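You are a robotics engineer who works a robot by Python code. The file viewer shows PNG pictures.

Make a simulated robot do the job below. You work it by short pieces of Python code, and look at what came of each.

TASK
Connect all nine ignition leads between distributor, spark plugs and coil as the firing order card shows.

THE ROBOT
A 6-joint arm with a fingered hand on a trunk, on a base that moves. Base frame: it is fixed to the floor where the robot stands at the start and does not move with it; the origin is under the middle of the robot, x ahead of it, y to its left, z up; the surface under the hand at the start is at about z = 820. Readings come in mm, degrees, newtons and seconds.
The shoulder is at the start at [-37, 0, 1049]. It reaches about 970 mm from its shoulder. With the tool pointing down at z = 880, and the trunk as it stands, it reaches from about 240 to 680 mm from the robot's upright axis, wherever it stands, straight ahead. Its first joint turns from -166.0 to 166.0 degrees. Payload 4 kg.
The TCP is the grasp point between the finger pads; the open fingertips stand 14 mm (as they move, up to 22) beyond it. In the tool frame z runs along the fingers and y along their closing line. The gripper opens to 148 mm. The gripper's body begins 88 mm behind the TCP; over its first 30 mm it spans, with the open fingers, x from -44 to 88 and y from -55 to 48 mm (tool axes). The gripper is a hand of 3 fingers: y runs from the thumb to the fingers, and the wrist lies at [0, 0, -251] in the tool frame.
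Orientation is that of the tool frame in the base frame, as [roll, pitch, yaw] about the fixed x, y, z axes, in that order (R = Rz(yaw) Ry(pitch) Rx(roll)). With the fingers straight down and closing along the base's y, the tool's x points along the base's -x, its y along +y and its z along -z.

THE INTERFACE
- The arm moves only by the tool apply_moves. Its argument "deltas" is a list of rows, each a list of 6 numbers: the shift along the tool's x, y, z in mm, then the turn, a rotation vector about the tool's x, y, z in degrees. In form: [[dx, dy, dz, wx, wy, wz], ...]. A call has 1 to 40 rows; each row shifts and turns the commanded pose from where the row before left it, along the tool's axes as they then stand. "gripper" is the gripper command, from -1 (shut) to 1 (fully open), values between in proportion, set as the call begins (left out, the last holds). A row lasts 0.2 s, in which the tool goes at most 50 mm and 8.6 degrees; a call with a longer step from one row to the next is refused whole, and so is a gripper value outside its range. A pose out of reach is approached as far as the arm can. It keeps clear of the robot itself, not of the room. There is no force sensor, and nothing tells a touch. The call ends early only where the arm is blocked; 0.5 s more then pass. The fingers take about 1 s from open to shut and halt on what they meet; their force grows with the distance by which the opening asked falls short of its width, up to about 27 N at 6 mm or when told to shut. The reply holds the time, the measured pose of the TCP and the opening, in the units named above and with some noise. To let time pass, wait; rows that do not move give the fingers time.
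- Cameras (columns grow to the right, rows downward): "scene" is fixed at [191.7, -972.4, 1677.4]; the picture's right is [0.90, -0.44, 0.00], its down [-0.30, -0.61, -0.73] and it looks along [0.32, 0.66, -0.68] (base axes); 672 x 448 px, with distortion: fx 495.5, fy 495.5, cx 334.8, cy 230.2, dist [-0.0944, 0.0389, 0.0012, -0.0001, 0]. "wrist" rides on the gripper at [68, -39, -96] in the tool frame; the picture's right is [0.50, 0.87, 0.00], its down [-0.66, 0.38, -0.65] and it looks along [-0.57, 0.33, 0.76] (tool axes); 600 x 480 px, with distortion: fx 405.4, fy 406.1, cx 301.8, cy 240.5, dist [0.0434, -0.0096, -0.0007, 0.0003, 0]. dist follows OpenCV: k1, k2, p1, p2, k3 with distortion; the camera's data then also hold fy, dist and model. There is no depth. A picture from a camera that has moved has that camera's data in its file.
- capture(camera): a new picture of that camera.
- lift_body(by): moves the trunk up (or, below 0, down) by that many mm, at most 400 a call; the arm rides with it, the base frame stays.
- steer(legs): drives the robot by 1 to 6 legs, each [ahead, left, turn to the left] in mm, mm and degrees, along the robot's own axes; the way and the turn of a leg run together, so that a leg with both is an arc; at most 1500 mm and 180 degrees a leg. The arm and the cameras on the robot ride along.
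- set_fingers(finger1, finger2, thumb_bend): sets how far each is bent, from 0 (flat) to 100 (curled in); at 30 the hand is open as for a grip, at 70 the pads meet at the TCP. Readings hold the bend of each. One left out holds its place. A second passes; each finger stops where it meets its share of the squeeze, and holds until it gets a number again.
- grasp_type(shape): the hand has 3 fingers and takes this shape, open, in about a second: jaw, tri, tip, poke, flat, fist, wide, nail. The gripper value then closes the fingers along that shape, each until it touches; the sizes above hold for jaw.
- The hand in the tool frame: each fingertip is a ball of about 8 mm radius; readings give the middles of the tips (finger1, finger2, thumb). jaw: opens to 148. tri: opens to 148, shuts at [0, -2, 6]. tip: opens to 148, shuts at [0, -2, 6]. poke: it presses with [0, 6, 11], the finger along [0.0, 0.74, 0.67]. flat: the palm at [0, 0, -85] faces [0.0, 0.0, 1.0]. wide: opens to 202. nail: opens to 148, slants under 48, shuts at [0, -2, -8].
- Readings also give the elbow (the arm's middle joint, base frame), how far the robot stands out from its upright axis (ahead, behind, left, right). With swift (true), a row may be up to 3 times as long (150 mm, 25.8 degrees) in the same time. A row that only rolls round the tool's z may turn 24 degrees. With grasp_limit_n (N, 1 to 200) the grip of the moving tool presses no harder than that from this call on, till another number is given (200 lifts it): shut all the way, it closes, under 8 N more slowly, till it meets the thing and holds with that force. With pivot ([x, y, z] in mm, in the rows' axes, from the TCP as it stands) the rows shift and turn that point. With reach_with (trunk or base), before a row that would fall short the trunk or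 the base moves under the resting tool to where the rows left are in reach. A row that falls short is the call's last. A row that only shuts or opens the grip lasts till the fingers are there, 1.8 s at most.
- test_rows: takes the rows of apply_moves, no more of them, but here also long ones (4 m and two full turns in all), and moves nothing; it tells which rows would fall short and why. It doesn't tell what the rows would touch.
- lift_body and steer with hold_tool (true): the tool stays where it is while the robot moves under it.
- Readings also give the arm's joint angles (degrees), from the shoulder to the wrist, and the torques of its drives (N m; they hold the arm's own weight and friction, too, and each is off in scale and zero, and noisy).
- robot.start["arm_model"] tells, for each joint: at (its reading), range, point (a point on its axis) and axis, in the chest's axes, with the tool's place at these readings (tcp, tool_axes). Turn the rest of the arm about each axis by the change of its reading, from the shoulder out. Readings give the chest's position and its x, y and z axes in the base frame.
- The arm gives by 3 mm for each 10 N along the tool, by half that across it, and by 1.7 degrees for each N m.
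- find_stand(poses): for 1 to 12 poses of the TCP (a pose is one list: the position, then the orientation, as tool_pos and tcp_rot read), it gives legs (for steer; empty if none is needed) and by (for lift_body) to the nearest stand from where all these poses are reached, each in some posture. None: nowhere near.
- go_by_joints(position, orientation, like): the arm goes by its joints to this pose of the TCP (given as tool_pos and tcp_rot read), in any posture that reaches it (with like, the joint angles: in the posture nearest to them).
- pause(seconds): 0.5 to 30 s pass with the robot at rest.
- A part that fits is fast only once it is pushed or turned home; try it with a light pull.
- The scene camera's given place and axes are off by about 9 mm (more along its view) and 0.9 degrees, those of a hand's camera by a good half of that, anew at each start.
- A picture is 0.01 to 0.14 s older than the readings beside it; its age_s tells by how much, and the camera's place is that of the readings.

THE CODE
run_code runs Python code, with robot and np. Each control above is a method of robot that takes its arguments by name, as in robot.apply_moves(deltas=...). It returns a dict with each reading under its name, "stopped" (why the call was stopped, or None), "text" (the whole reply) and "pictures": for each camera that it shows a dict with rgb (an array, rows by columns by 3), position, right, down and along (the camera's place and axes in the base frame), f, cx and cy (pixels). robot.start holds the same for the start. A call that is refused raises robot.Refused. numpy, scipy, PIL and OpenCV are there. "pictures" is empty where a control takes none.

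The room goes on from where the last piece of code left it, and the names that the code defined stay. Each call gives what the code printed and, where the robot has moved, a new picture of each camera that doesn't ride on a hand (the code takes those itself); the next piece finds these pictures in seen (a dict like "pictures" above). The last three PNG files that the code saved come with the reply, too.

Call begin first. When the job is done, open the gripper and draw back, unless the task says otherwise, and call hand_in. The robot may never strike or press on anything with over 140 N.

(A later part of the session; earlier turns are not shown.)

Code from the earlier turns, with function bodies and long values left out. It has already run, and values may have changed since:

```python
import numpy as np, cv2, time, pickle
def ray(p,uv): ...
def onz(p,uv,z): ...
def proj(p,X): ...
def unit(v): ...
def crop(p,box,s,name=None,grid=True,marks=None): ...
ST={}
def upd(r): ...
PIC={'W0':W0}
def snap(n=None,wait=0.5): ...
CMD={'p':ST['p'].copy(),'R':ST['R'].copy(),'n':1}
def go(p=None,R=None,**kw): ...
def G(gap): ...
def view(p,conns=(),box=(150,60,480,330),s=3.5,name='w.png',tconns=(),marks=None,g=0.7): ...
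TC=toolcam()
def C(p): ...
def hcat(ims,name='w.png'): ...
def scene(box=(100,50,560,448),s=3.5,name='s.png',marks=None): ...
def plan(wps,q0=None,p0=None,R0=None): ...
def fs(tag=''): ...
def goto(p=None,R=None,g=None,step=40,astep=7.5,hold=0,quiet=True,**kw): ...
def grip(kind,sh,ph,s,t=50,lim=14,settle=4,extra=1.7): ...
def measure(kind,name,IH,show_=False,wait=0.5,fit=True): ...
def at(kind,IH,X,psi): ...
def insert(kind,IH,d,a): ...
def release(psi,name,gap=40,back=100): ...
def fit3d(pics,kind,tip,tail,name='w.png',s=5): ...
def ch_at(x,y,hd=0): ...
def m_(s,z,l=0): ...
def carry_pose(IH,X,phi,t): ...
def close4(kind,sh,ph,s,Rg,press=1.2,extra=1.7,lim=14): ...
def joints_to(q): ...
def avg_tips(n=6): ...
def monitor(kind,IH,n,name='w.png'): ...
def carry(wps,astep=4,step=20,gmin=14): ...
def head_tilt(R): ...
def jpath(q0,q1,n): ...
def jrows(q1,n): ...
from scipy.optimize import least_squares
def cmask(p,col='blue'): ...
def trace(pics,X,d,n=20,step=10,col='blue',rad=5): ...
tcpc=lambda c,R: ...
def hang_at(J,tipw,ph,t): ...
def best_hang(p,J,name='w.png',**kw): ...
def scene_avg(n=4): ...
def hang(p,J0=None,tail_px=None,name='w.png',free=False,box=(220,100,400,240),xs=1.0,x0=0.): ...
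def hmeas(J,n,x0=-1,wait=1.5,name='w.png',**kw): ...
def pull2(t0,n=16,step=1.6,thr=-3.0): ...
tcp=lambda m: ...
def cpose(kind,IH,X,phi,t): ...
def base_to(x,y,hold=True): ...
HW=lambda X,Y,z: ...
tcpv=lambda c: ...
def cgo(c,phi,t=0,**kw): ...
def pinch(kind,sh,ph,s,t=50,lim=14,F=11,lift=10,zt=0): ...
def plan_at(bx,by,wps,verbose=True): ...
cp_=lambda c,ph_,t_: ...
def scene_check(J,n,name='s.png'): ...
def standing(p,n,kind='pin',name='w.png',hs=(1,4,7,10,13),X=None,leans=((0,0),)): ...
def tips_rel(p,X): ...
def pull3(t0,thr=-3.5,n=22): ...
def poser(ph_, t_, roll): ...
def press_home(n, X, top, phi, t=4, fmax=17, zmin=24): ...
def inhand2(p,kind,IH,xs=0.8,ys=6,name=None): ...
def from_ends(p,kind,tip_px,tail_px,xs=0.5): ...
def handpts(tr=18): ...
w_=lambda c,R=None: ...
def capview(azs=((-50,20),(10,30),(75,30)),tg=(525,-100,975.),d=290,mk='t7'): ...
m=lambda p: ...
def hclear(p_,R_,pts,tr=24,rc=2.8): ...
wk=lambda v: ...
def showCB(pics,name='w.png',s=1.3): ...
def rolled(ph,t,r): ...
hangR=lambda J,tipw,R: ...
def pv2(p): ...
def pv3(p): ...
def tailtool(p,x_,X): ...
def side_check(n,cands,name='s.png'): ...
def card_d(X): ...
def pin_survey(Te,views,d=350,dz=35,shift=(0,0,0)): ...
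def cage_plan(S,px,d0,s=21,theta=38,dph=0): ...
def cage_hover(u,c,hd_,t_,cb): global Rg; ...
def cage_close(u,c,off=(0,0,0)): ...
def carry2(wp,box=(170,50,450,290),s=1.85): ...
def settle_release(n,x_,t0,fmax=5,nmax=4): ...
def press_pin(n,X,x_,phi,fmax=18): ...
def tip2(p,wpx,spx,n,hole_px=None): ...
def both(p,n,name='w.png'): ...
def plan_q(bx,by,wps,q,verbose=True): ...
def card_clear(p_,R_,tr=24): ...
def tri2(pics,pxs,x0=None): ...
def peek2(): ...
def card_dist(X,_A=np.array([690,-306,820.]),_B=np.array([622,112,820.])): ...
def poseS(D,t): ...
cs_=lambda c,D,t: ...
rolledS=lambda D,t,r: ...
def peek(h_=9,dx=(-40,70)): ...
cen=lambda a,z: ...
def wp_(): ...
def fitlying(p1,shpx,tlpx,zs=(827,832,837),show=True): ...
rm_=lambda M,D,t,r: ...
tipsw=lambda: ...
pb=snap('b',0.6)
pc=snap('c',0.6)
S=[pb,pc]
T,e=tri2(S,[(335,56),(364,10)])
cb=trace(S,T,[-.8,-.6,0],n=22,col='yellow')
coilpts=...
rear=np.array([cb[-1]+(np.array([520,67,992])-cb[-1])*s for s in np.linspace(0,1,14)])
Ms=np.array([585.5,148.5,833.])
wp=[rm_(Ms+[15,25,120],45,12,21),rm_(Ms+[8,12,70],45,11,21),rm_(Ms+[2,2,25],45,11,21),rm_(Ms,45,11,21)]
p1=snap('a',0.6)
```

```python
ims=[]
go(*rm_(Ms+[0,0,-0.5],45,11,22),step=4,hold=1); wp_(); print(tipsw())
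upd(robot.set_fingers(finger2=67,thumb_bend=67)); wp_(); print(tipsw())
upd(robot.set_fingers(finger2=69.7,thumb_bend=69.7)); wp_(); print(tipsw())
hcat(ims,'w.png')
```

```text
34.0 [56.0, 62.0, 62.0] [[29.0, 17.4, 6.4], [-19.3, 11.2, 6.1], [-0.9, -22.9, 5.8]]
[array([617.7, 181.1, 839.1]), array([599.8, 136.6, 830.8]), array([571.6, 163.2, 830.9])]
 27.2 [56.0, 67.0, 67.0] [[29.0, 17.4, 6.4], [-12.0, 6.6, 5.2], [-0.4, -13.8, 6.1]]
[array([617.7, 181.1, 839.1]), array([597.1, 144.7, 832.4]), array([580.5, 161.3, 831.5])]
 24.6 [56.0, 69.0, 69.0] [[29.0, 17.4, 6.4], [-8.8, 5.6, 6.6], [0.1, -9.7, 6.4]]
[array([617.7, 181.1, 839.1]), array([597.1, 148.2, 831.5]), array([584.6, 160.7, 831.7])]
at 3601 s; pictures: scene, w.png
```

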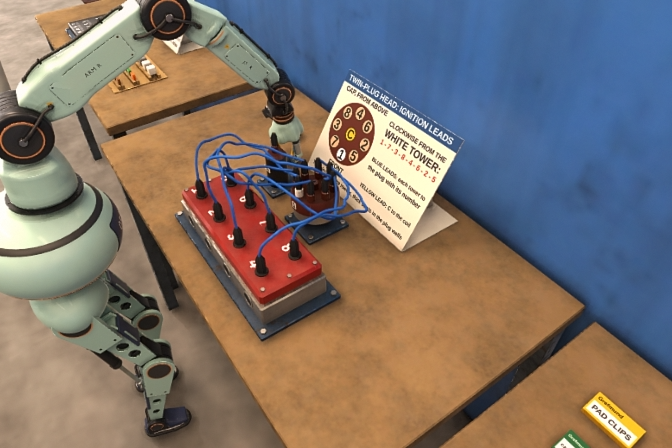

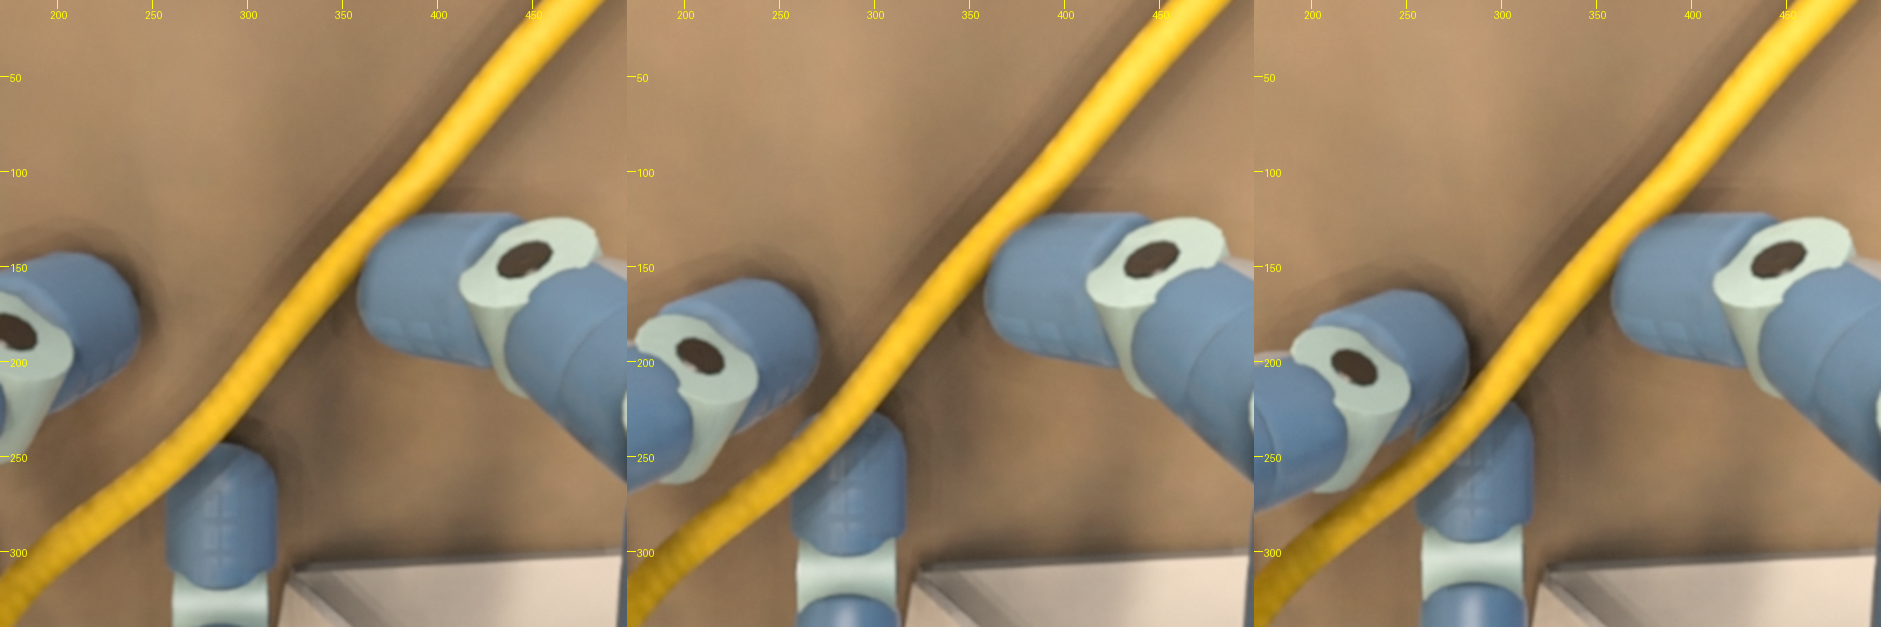

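```python
ims=[]
upd(robot.set_fingers(finger1=52,finger2=70,thumb_bend=70))
wp=[rm_((600.5,167.5,833),52,17,9.5),rm_((610,185,833),58,24,9.5),rm_((619,203,833),58,29,9.5)]
for w in wp: print(round(card_clear(*w,22)),round(hclear(*w,coilpts,22)),round(hclear(*w,rear,22)))
ok,q=plan(wp)
for w in wp:
    go(*w,step=3,astep=1.5); wp_(); print(tipsw())
hcat(ims,'w.png')
```

```text
13 17 22
7 18 26
12 16 25
path: margin 62 jump 10 min|q5| 29 end [ -4.  53.   0.  85.  26.  29. -10.]
path: margin 62 jump 11 min|q5| 28 end [ -3.  55.   0.  84.  43.  29. -31.]
path: margin 62 jump 6 min|q5| 29 end [ -3.  56.   0.  84.  54.  29. -42.]
 30.4 [52.0, 69.0, 70.0] [[36.0, 20.7, 6.2], [-8.0, 4.7, 6.2], [-0.2, -7.6, 6.3]]
[array([628.3, 203.9, 844.6]), array([607.6, 164.1, 831.1]), array([596.5, 173.5, 831.2])]
 30.4 [52.0, 69.0, 70.0] [[36.0, 20.7, 6.2], [-8.0, 4.7, 6.2], [-0.2, -7.6, 6.3]]
[array([632.2, 221.5, 851.4]), array([616.8, 181.5, 832.7]), array([604.7, 189.7, 832.8])]
 30.4 [52.0, 69.0, 70.0] [[36.0, 20.7, 6.2], [-8.0, 4.7, 6.2], [-0.2, -7.6, 6.3]]
[array([639.9, 239.3, 854.9]), array([625.4, 200.8, 832.6]), array([613.4, 209. , 832.8])]
at 3608 s; pictures: scene, w.png
```

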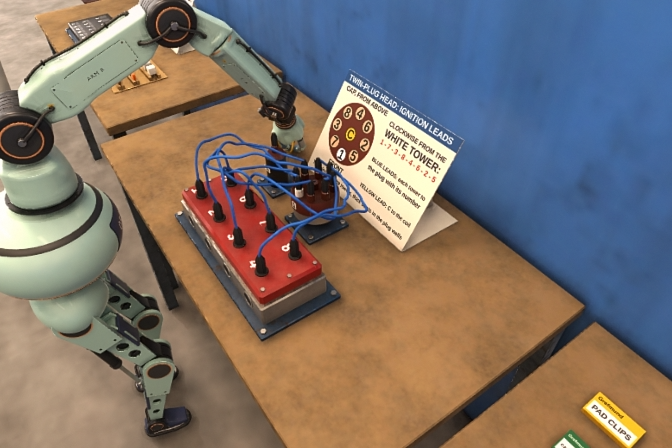

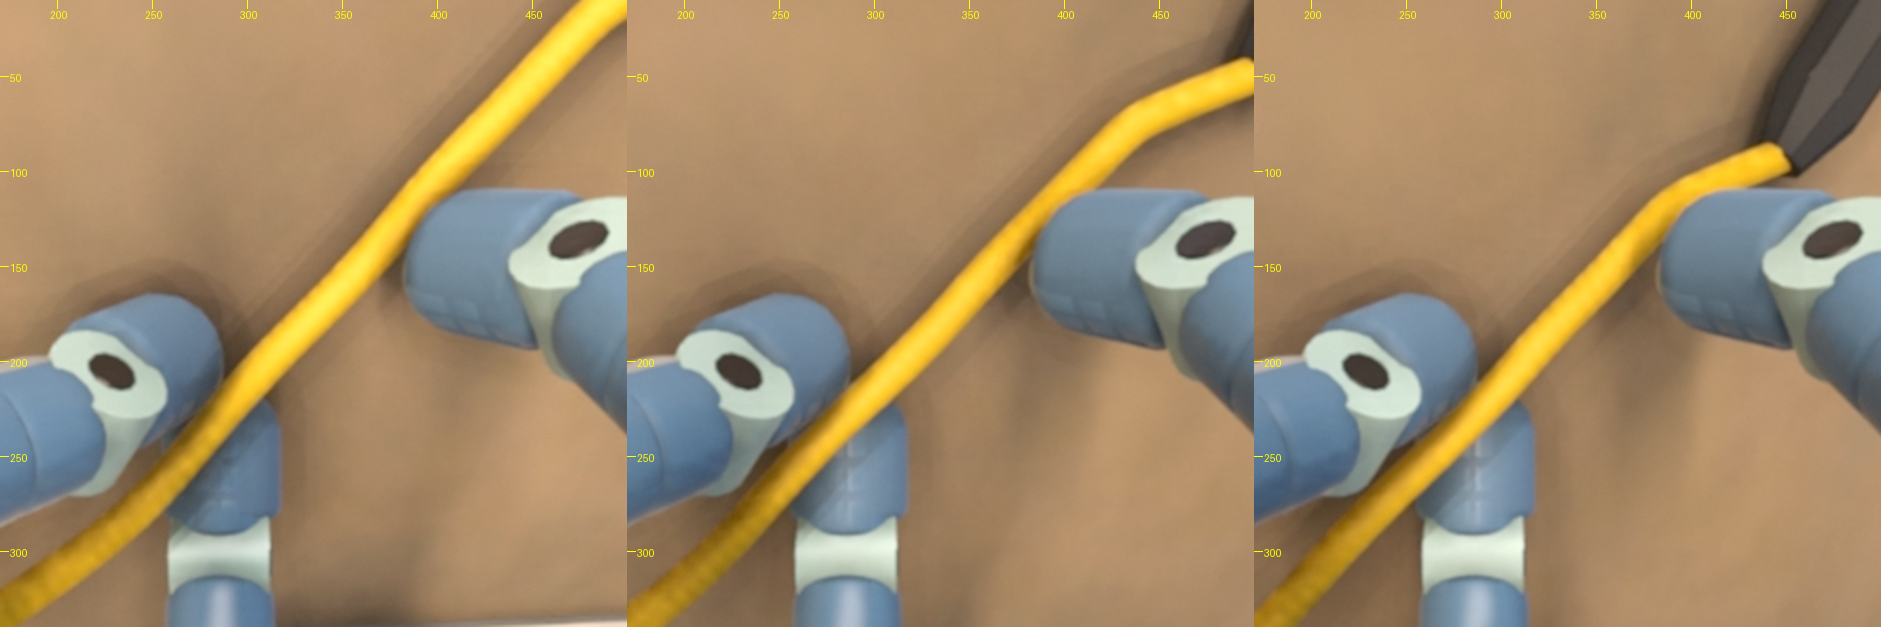

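```python
p=PIC['a']; cam=C(p); T=onz(cam,(448,94),829.5); K=onz(cam,(393,113),832); print(T,K,np.linalg.norm(T-K))
ims=[]
wp=[rm_((627,219,832.7),56,32,9.5),rm_((635,234,832.7),53,34,9.5)]
for w in wp: print(round(card_clear(*w,22)),round(hclear(*w,coilpts,22)),round(hclear(*w,rear,22)))
for w in wp:
    go(*w,step=3,astep=1.5); wp_(); print(tipsw())
hcat(ims,'w.png')
```

```text
[667.47 262.17 829.5 ] [646.98 248.09 832.  ] 24.97997476981678
24 21 29
37 26 34
 30.4 [52.0, 69.0, 70.0] [[36.0, 20.7, 6.2], [-8.0, 4.7, 6.2], [-0.2, -7.6, 6.3]]
[array([648.8, 253.6, 855.8]), array([633.7, 216.6, 831.4]), array([621.9, 225.2, 831.7])]
 30.4 [52.0, 69.0, 70.0] [[36.0, 20.7, 6.2], [-8.0, 4.7, 6.2], [-0.2, -7.6, 6.3]]
[array([659. , 266.2, 857.1]), array([642.5, 230.8, 831.3]), array([631.3, 240. , 831.6])]
at 3612 s; pictures: scene, w.png
```

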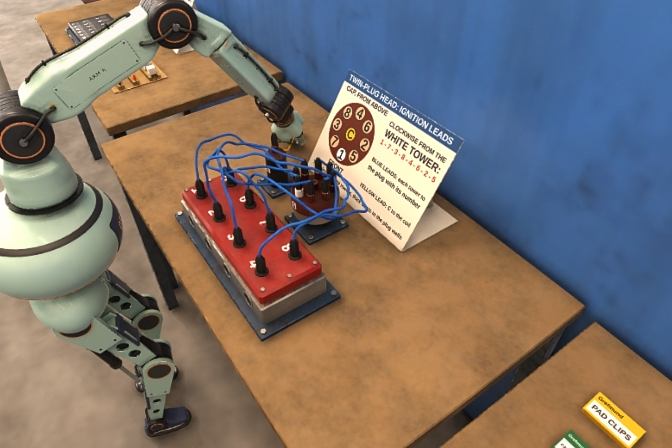

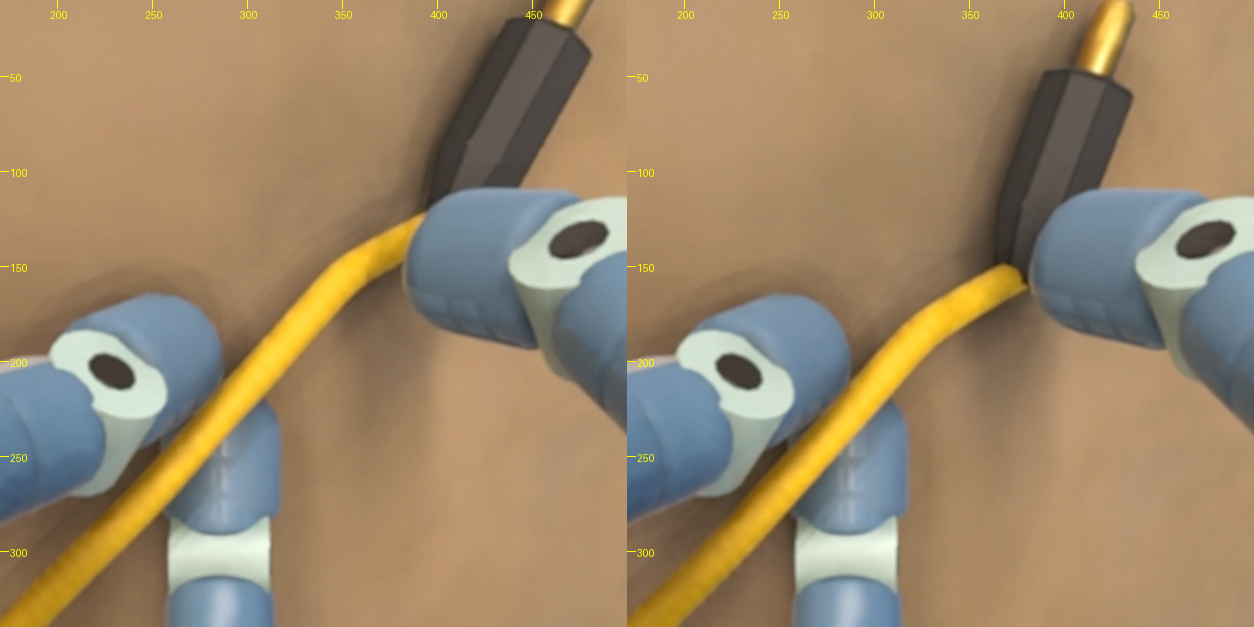

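```python
p=PIC['a']; cam=C(p); T=onz(cam,(374,155),830); K=onz(cam,(324,185),835); print(T,K,np.linalg.norm(T-K))
ims=[]
wp=[rm_((644,245,832.7),49,36,9.5),rm_((651,252,832.7),46,37,9.5)]
for w in wp:
    go(*w,step=2.5,astep=1.5); wp_(); print(tipsw())
hcat(ims,'w.png')
```

```text
[669.74 262.47 830.  ] [649.23 248.93 835.  ] 25.087421929941478
 30.4 [52.0, 69.0, 70.0] [[36.0, 20.7, 6.2], [-8.0, 4.7, 6.2], [-0.2, -7.6, 6.3]]
[array([669.1, 275.1, 858.7]), array([650.8, 241.6, 831.6]), array([640.1, 251.5, 831.9])]
 30.4 [52.0, 69.0, 70.0] [[36.0, 20.7, 6.2], [-8.0, 4.7, 6.2], [-0.2, -7.6, 6.3]]
[array([677.8, 279.8, 858.8]), array([658.1, 247.6, 831.1]), array([648. , 258.1, 831.4])]
at 3616 s; pictures: scene, w.png
```

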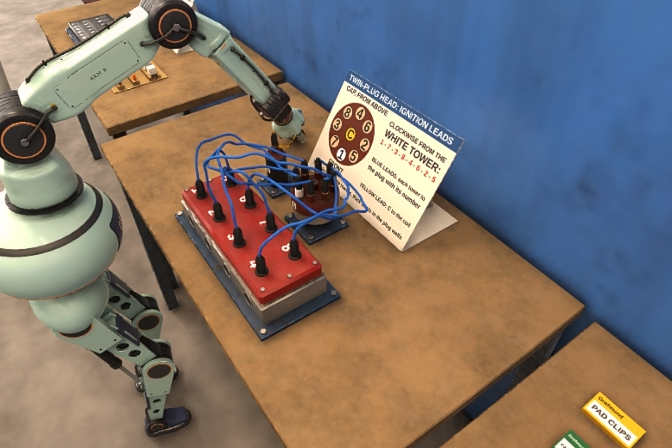

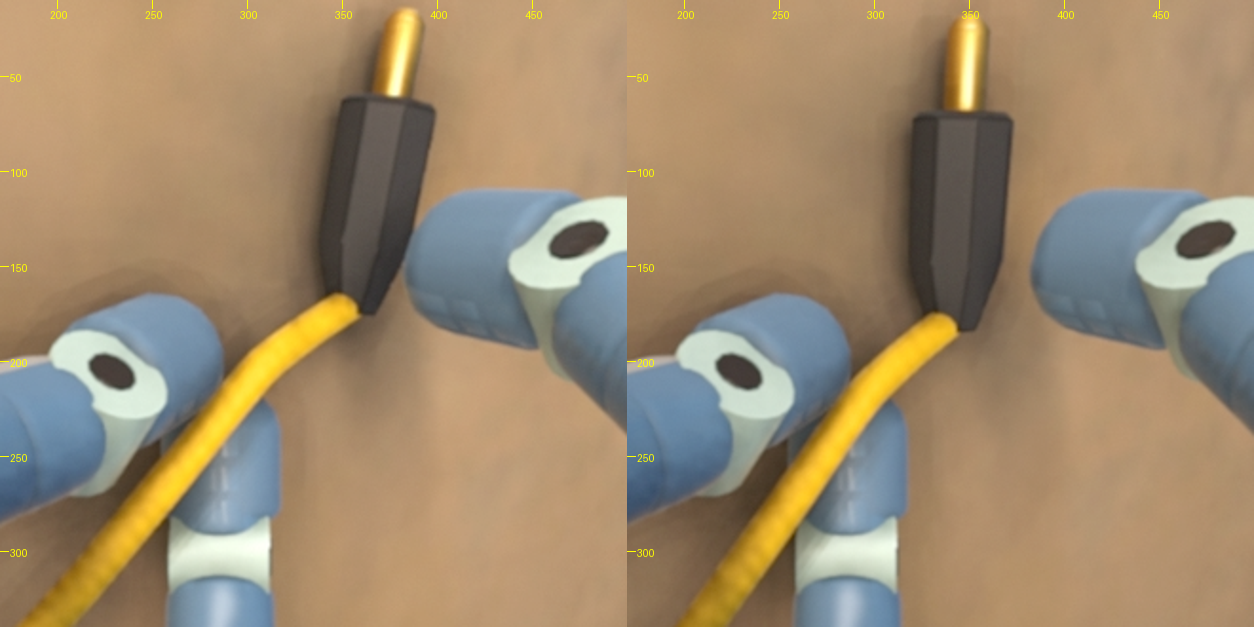

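```python
fitlying(PIC['a'],(347,70),(340,181),zs=(828,832),show=False)
ims=[]
go(*rm_((657.5,257,832.7),44,38,9.5),step=2,astep=1.5); p1=wp_(); print(tipsw())
hcat(ims,'w.png')
```

```text
828 188 [673.18 300.74 829.16] [-0.16  0.99  0.02] tail [678.87 265.91 828.33] tool [ 8.53 17.08 25.34] 27.2
832 190 [672.64 300.57 829.87] [-0.16  0.99  0.02] tail [678.22 265.73 829.08] tool [ 8.69 16.77 24.39] 26.4
 30.4 [52.0, 69.0, 70.0] [[36.0, 20.7, 6.2], [-8.0, 4.7, 6.2], [-0.2, -7.6, 6.3]]
[array([684.5, 284.1, 860.1]), array([664.1, 253. , 831.7]), array([654.3, 263.9, 832. ])]
at 3618 s; pictures: scene, w.png
```

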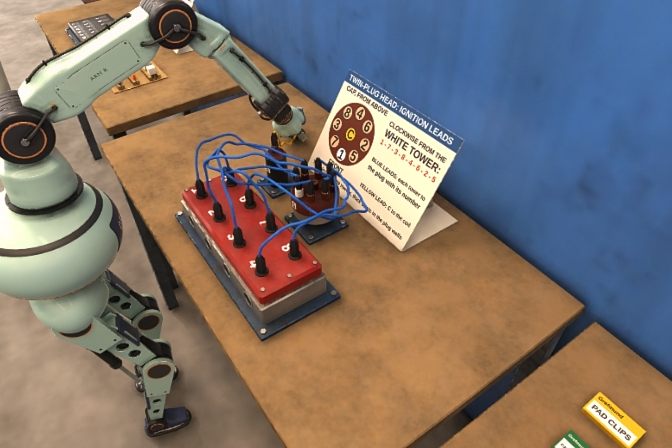

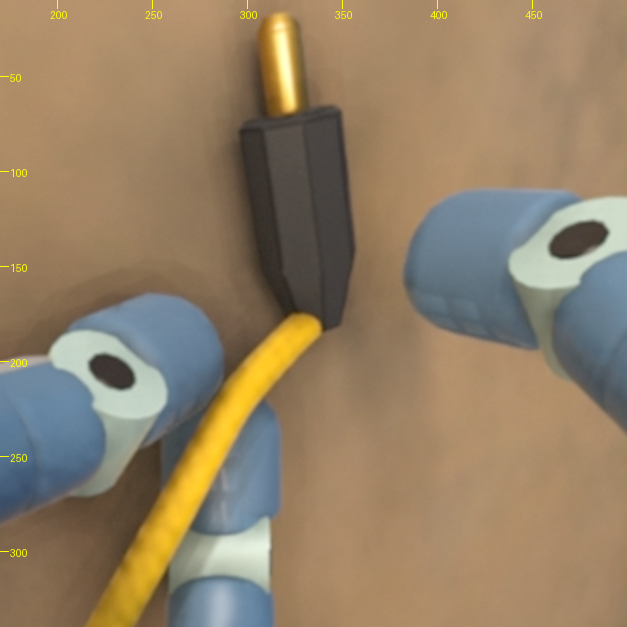

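```python
fitlying(PIC['a'],(320,71),(334,180),zs=(828,832),show=False)
ims=[]
go(*rm_((662,261.5,832.7),44,38,9.5),step=2,astep=1.5); p1=wp_(); print(tipsw())
hcat(ims,'w.png'); scene((250,100,330,170),10,'s.png')
```

```text
828 177 [673.73 303.26 826.97] [-0.28  0.96 -0.08] tail [683.52 269.45 829.73] tool [ 8.25 15.48 23.69] 24.9
832 174 [673.19 303.05 827.8 ] [-0.27  0.96 -0.08] tail [682.78 269.21 830.7 ] tool [ 8.46 15.21 22.49] 24.0
 30.4 [52.0, 69.0, 70.0] [[36.0, 20.7, 6.2], [-8.0, 4.7, 6.2], [-0.2, -7.6, 6.3]]
[array([688.2, 287.5, 859.6]), array([667.8, 256.4, 831.2]), array([658. , 267.3, 831.5])]
at 3620 s; pictures: scene, w.png, s.png
```

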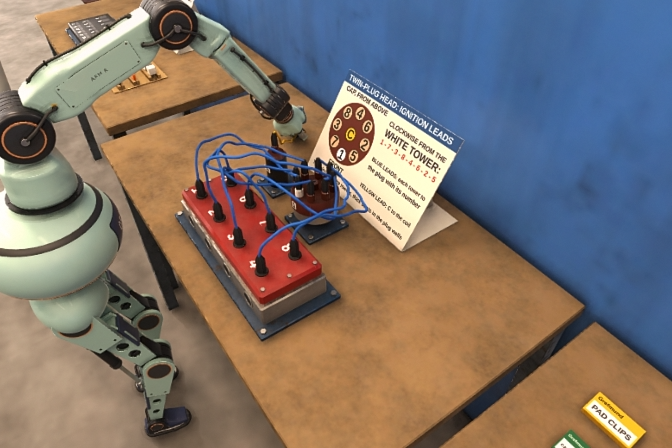

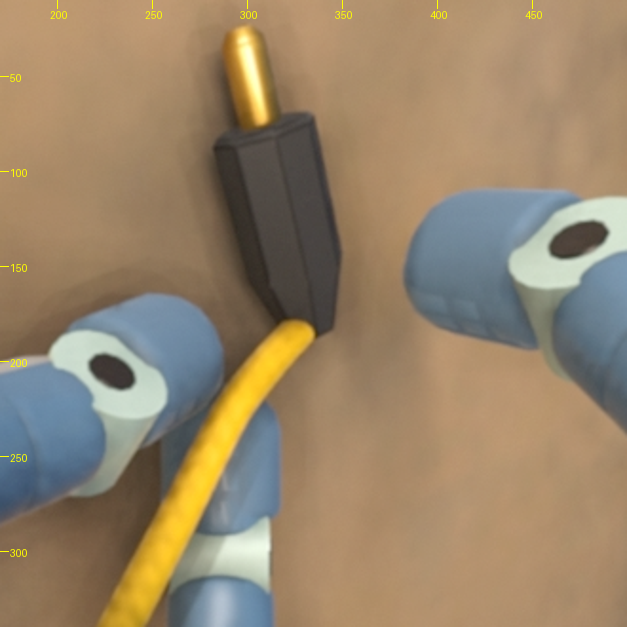

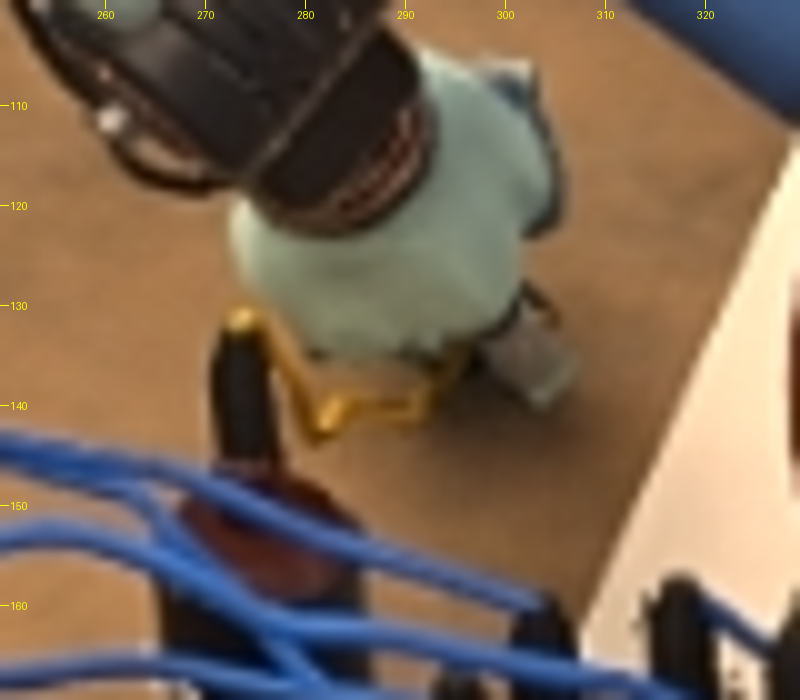

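```python
fitlying(PIC['a'],(308,77),(329,184),zs=(828,832),show=False)
ims=[]
go(*rm_((667.5,264.5,832.4),46,38,9.5),step=2,astep=1.5); p1=wp_(); print(tipsw())
hcat(ims,'w.png'); scene((250,100,330,170),10,'s.png')
```

```text
828 155 [671.48 304.55 828.03] [-0.4   0.91 -0.04] tail [685.76 272.29 829.42] tool [ 6.97 14.76 22.32] 23.1
832 165 [669.73 304.8  830.37] [-0.35  0.93 -0.1 ] tail [682.22 271.97 833.79] tool [ 8.56 13.07 17.19] 19.2
 30.4 [52.0, 69.0, 70.0] [[36.0, 20.7, 6.2], [-8.0, 4.7, 6.2], [-0.2, -7.6, 6.3]]
[array([694.2, 291.5, 858.9]), array([674.9, 259.7, 830.5]), array([664.8, 270.2, 830.8])]
at 3621 s; pictures: scene, w.png, s.png
```

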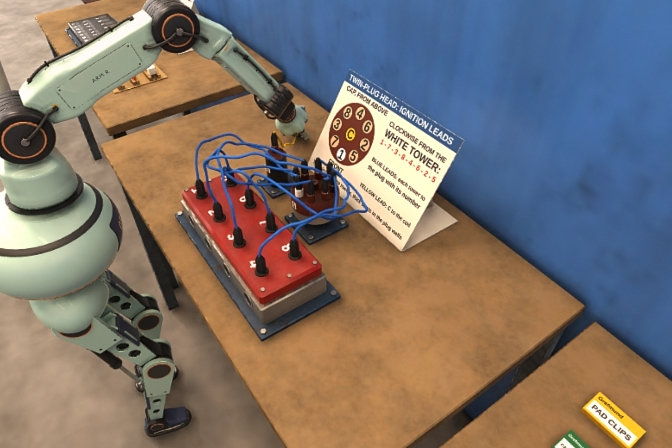

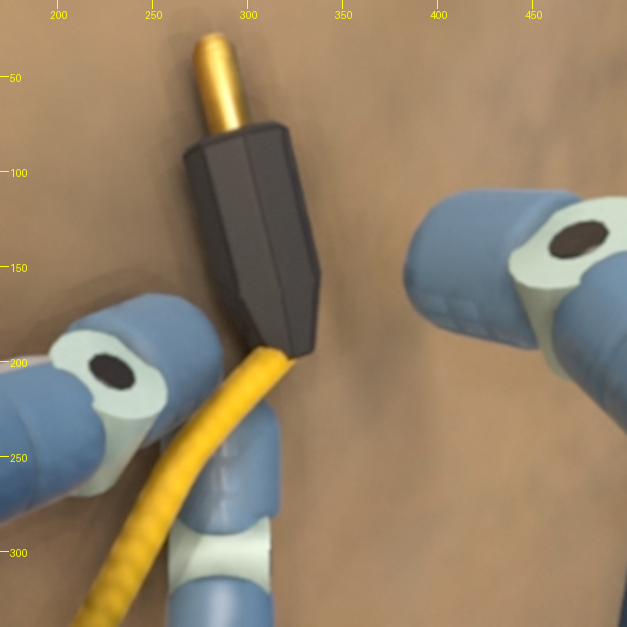

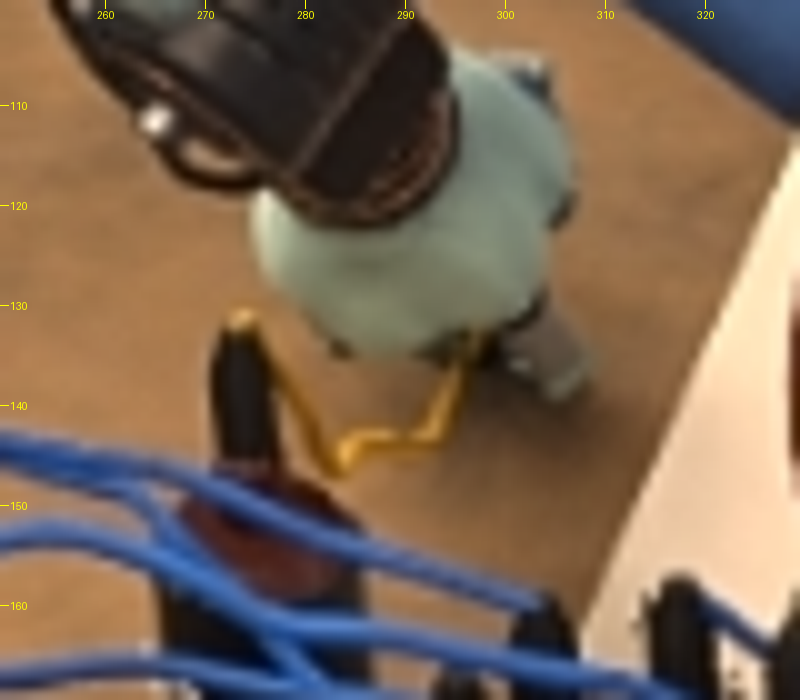

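```python
fitlying(PIC['a'],(291,80),(320,195),zs=(828,832),show=False)
ims=[]
goto(CMD['p']+[0,0,4.5],step=1.5); p1=wp_(); print(tipsw())
upd(robot.set_fingers(finger1=61)); p1=wp_()
fitlying(PIC['a'],(285,82),(314,192),zs=(829,833),show=False)
hcat(ims,'w.png')
```

```text
828 171 [670.81 306.11 829.55] [-0.41  0.91 -0.08] tail [685.13 273.99 832.52] tool [ 6.16 10.18 15.28] 15.1
832 172 [670.34 305.91 830.37] [-0.41  0.91 -0.07] tail [684.97 273.87 832.7 ] tool [ 6.14 10.13 15.01] 14.9
 30.4 [52.0, 69.0, 70.0] [[36.0, 20.7, 6.2], [-8.0, 4.7, 6.2], [-0.2, -7.6, 6.3]]
[array([694.2, 291.6, 862.2]), array([674.9, 259.8, 833.8]), array([664.8, 270.3, 834.1])]
 14.9 [61.0, 69.0, 70.0] [[20.3, 13.1, 7.0], [-8.0, 4.7, 6.2], [-0.2, -7.6, 6.3]]
829 165 [671.18 304.48 827.76] [-0.35  0.89 -0.28] tail [683.69 272.95 837.52] tool [ 6.84 10.17 13.17] 14.2
833 155 [671.59 304.48 827.37] [-0.54  0.84  0.01] tail [690.73 274.82 826.88] tool [ 3.5  12.63 25.37] 23.4
at 3624 s; pictures: scene, w.png
```

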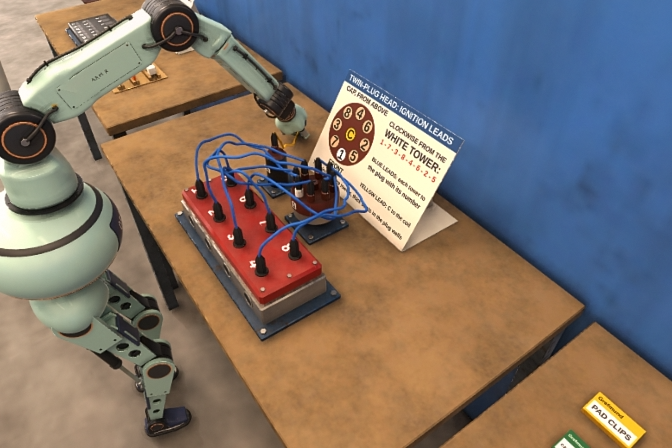

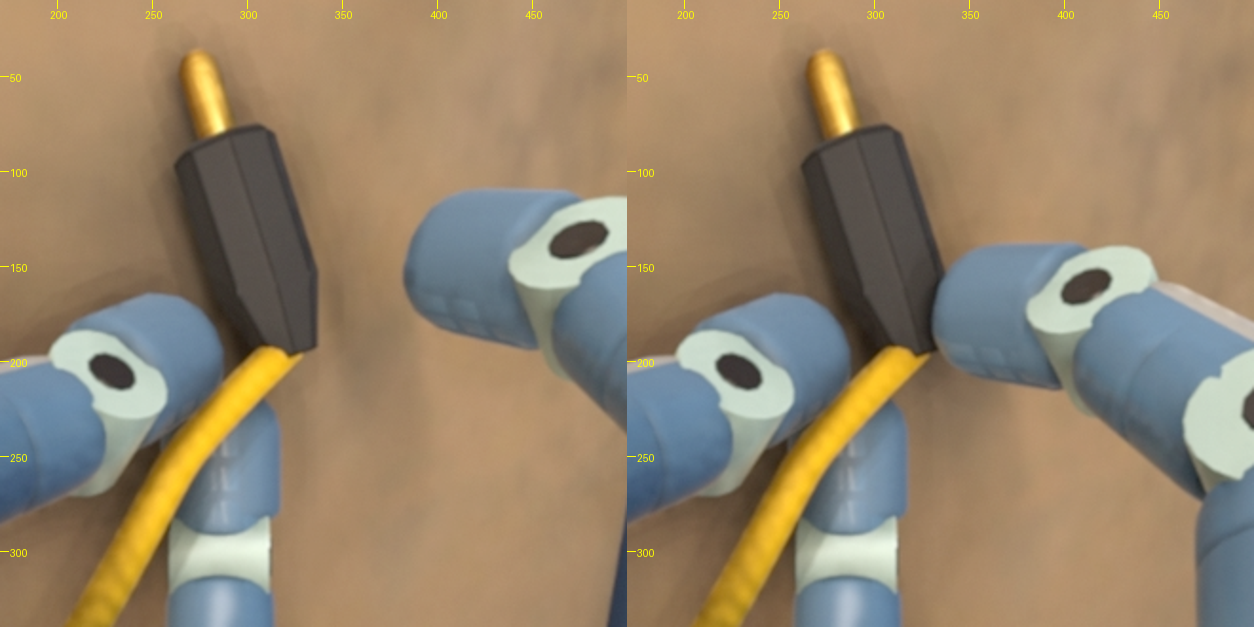

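```python
ims=[]
upd(robot.set_fingers(finger1=57))
go(*rm_((664.5,262.5,839),46,41,9.5),step=1.5,astep=1); p1=wp_(); print(tipsw())
go(*rm_((663.5,262,848),46,44,9.5),step=2,astep=1); p2=wp_(); print(tipsw())
hcat(ims,'w.png')
```

```text
23.3 [56.0, 69.0, 70.0] [[29.4, 16.8, 5.8], [-8.0, 4.7, 6.2], [-0.2, -7.6, 6.3]]
[array([686.2, 284.3, 861.8]), array([672.1, 257.9, 836.3]), array([662. , 268.4, 836.6])]
 23.3 [56.0, 69.0, 70.0] [[29.4, 16.8, 5.8], [-8.0, 4.7, 6.2], [-0.2, -7.6, 6.3]]
[array([682.4, 284.7, 873.7]), array([669.3, 259.3, 846.8]), array([659.2, 269.8, 847.1])]
at 3629 s; pictures: scene, w.png
```

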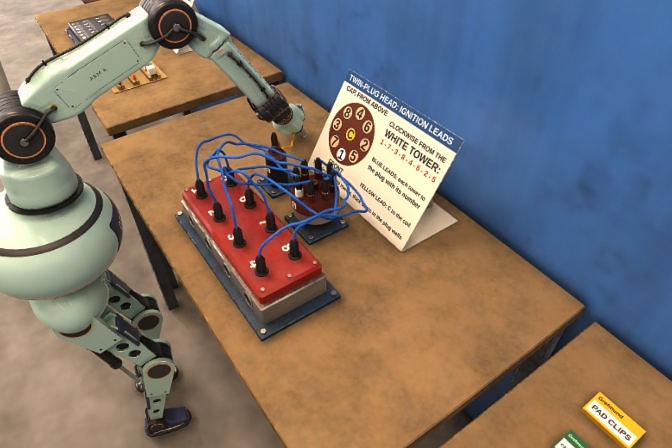

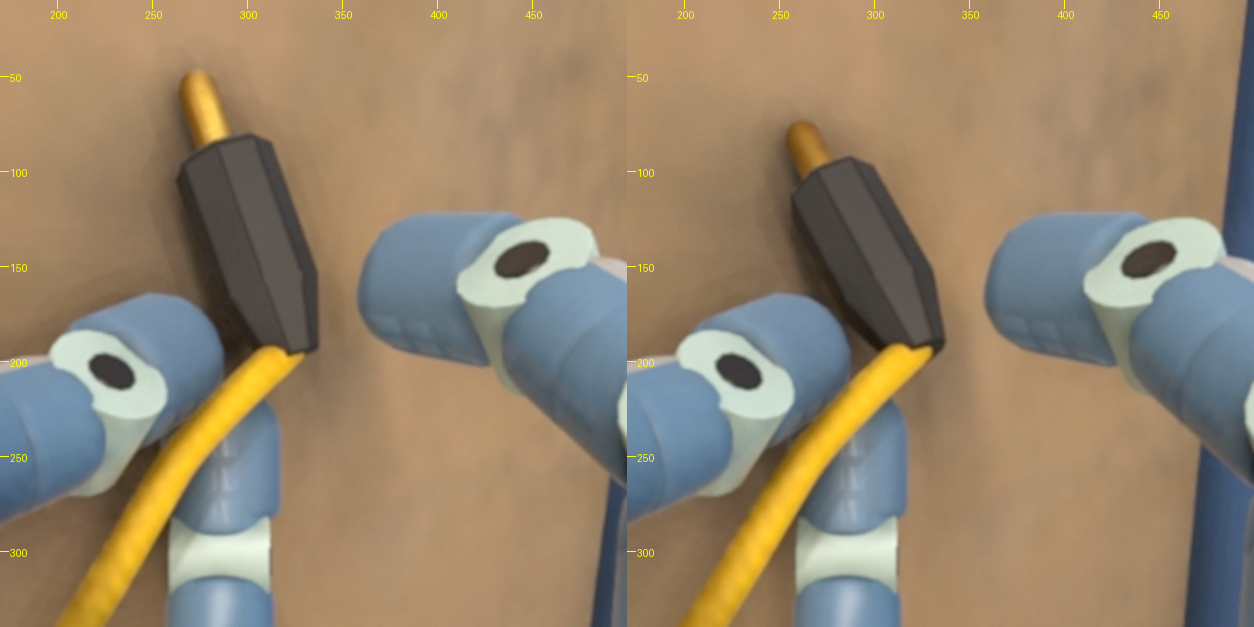

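```python
view(p2,box=(220,150,380,290),s=6,name='w.png')
tips=np.array(ST['r']['fingertips'])
def stubfit(tpx,kpx,L=27):
    o,d1=ray(TC,tpx);o,d2=ray(TC,kpx);d1=unit(d1);d2=unit(d2)
    def res(x):
        A=o+d1*x[0];B=o+d2*x[1];u=unit(A-B)
        return [(np.linalg.norm(A-B)-L)/2]+[np.linalg.norm(np.cross(t-B,u))-10.6 for t in tips[1:]]
    for x0 in ((125,120),(135,115),(120,130)):
        r=least_squares(res,x0);A=o+d1*r.x[0];B=o+d2*r.x[1];print(A,B,r.fun.round(1),np.linalg.norm(A-[0,0,6]).round(1))
stubfit((321,194),(268,247)); print(proj(TC,np.array([0,0,6.])),[proj(TC,t) for t in tips])
fitlying(p2,(277,104),(321,194),zs=(840,846,852),show=False)
```

```text
[ 7.21  9.47 13.02] [-4.01 -2.63 -8.22] [-0.1 -0.2  0.9] 13.8
[ 7.21  9.47 13.02] [-4.01 -2.63 -8.22] [-0.1 -0.2  0.9] 13.8
[16.76  2.68 -3.85] [-8.95 -0.48 -2.29] [-0.5 -0.7  1.6] 19.6
[283.9 211.1] [array([385.6 , 162.64]), array([284.93, 233.5 ]), array([261.72, 201.07])]
840 107 [669.38 300.95 832.39] [-0.63  0.76 -0.14] tail [691.78 274.12 837.3 ] tool [ 0.17 16.12 30.69] 29.5
846 77 [664.24 299.8  840.01] [-0.6   0.79 -0.15] tail [685.43 272.05 845.21] tool [ 2.82 14.02 20.91] 20.7
852 61 [659.98 298.36 847.94] [-0.61  0.79 -0.05] tail [681.56 270.47 849.59] tool [ 3.92 12.69 15.1 ] 16.1
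at 3629 s; pictures: w.png
```

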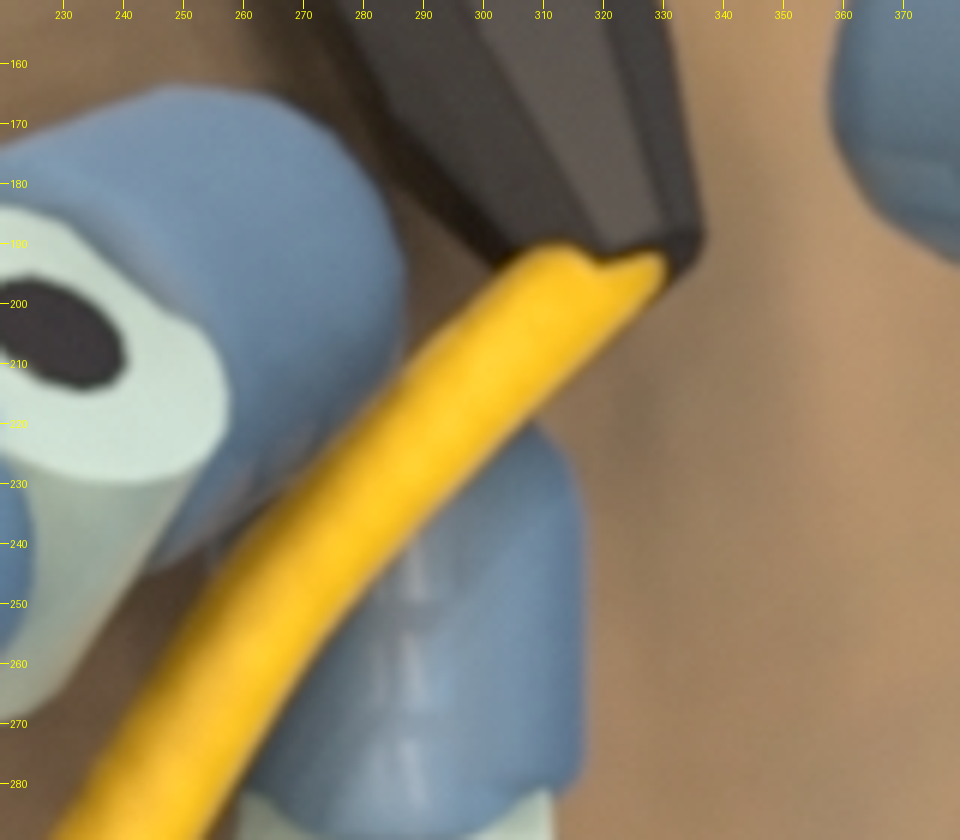

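```python
ims=[]
go(*rm_((662.5,261.5,848),38,42,9.5),step=2,astep=1.5); wp_()
upd(robot.set_fingers(finger1=63)); wp_()
upd(robot.set_fingers(finger1=66)); wp_()
hcat(ims,'w.png')
```

```text
23.3 [56.0, 69.0, 70.0] [[29.4, 16.8, 5.8], [-6.8, 5.3, 6.4], [-0.2, -7.6, 6.3]]
 11.7 [63.0, 69.0, 70.0] [[18.6, 10.6, 5.2], [-7.3, 5.0, 5.6], [-0.2, -7.6, 6.3]]
 6.8 [65.0, 69.0, 70.0] [[14.1, 7.6, 7.5], [-7.8, 4.6, 5.7], [-0.2, -7.6, 6.3]]
at 3633 s; pictures: scene, w.png
```

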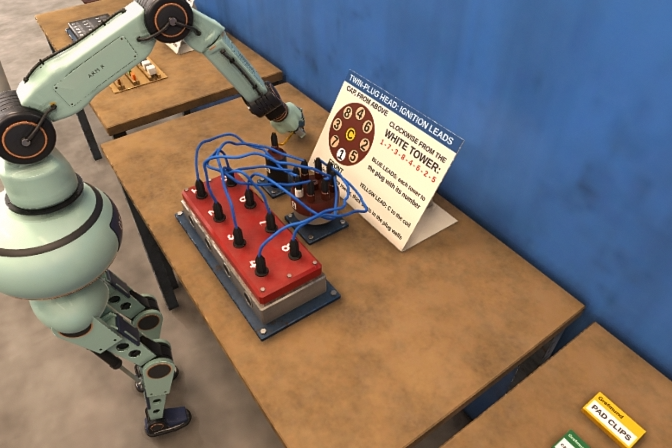

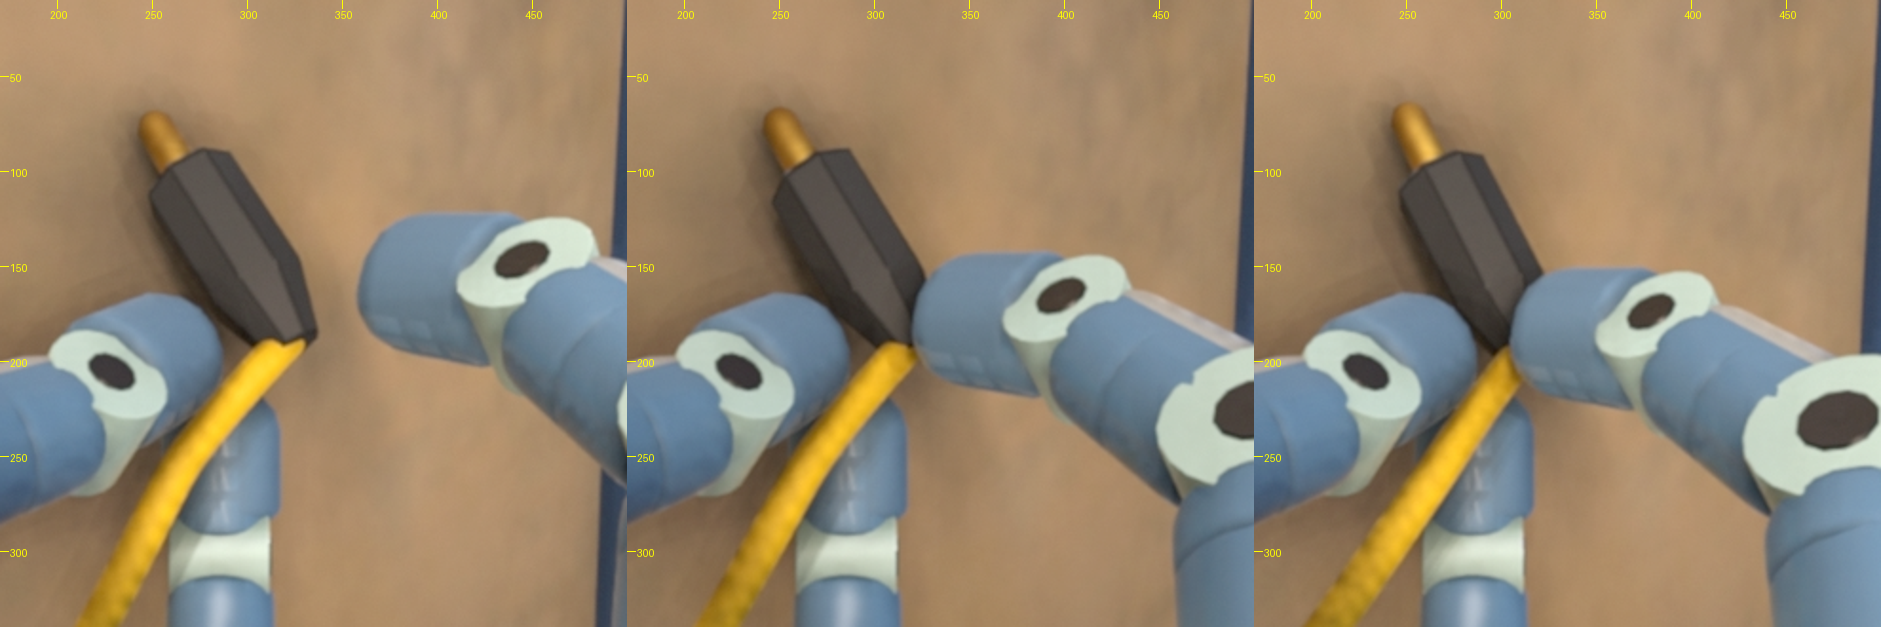

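```python
ims=[]
upd(robot.set_fingers(finger1=68)); wp_()
goto(g=-1,hold=4,grasp_limit_n=10); wp_()
goto(g=-1,hold=2,grasp_limit_n=18)
go(*cs_((657,252,885),42,34),step=4,astep=1.5); wp_()
hcat(ims,'w.png')
```

```text
4.5 [66.0, 69.0, 70.0] [[12.2, 7.3, 7.5], [-7.8, 4.6, 5.7], [-0.2, -7.6, 6.3]]
 0.0 [67.0, 69.0, 70.0] [[10.7, 5.9, 7.5], [-7.0, 4.8, 7.9], [-0.4, -5.8, 7.5]]
 0.0 [67.0, 70.0, 70.0] [[11.0, 4.6, 7.7], [-6.3, 3.2, 6.6], [0.2, -3.9, 7.6]]
at 3640 s; pictures: scene, w.png
```

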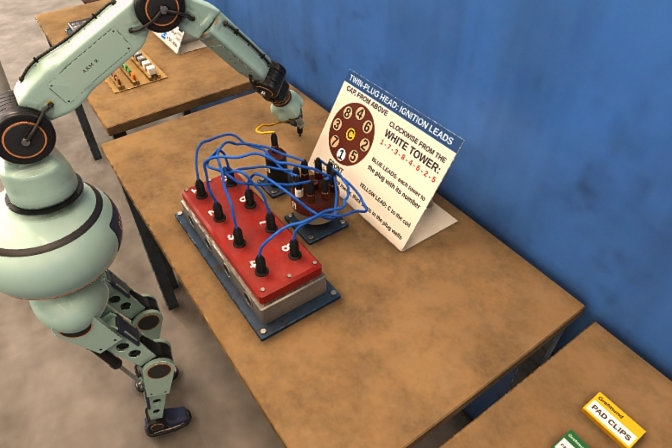

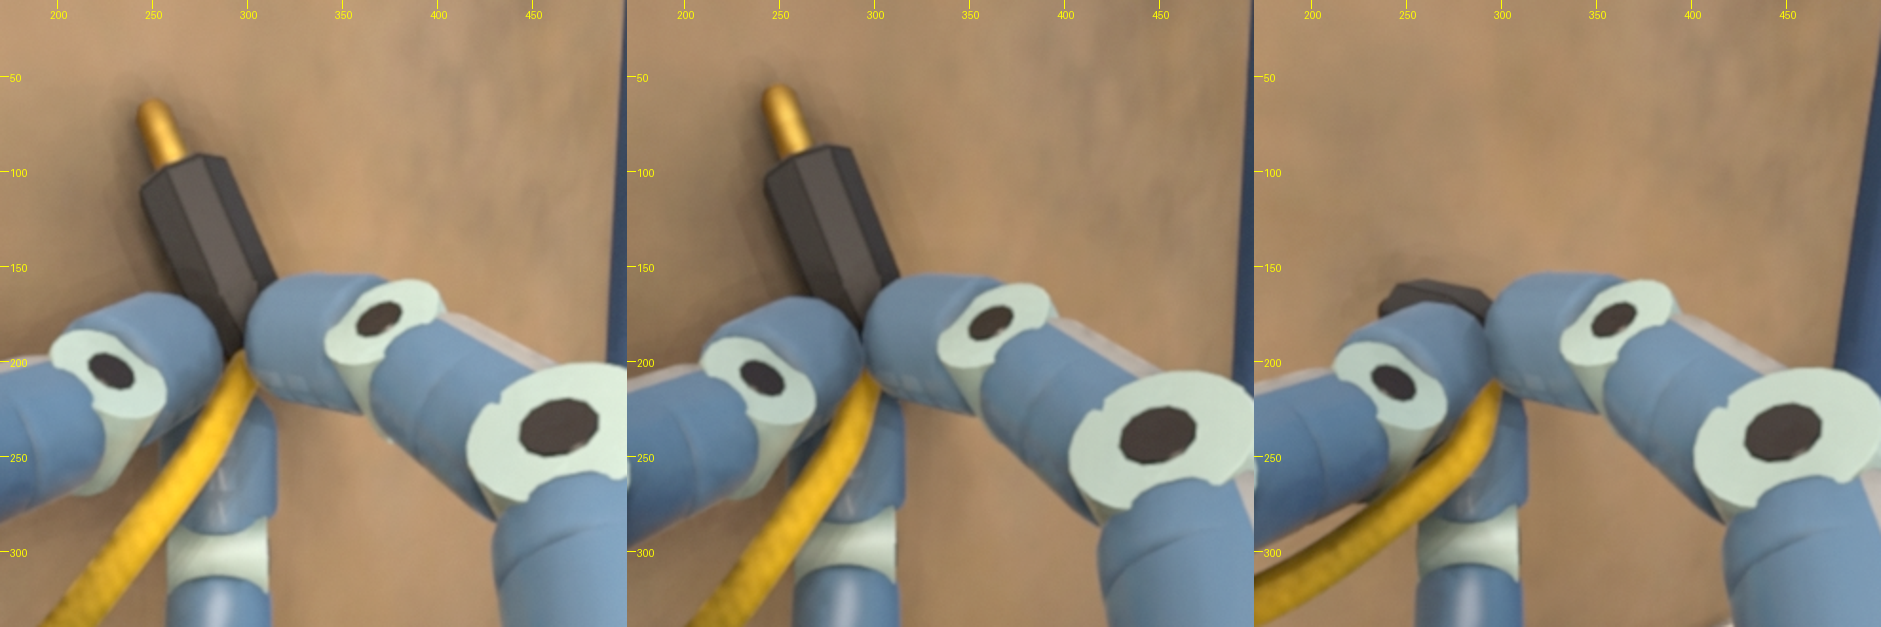

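```python
ims=[]
ps0=robot.capture(camera='scene')['pictures']['scene']
go(*cs_((652,238,940),46,18),step=5,astep=1.5); wp_()
ps1=robot.capture(camera='scene')['pictures']['scene']
go(*cs_((650,220,1000),46,10),step=6,astep=1.5); p=snap('a',2); fs(); ims.append(view(p,box=(170,10,500,340),s=1.9,name=None))
ps2=robot.capture(camera='scene')['pictures']['scene']
hcat(ims,'w.png'); hcat([crop(x,(240,60,340,170),6) for x in (ps0,ps1,ps2)],'s.png')
```

```text
0.0 [67.0, 70.0, 70.0] [[11.0, 4.6, 7.7], [-6.3, 3.2, 6.6], [0.2, -3.9, 7.6]]
 0.0 [67.0, 70.0, 70.0] [[11.0, 4.6, 7.7], [-6.3, 3.2, 6.6], [0.2, -3.9, 7.6]]
at 3651 s; pictures: scene, w.png, s.png
```

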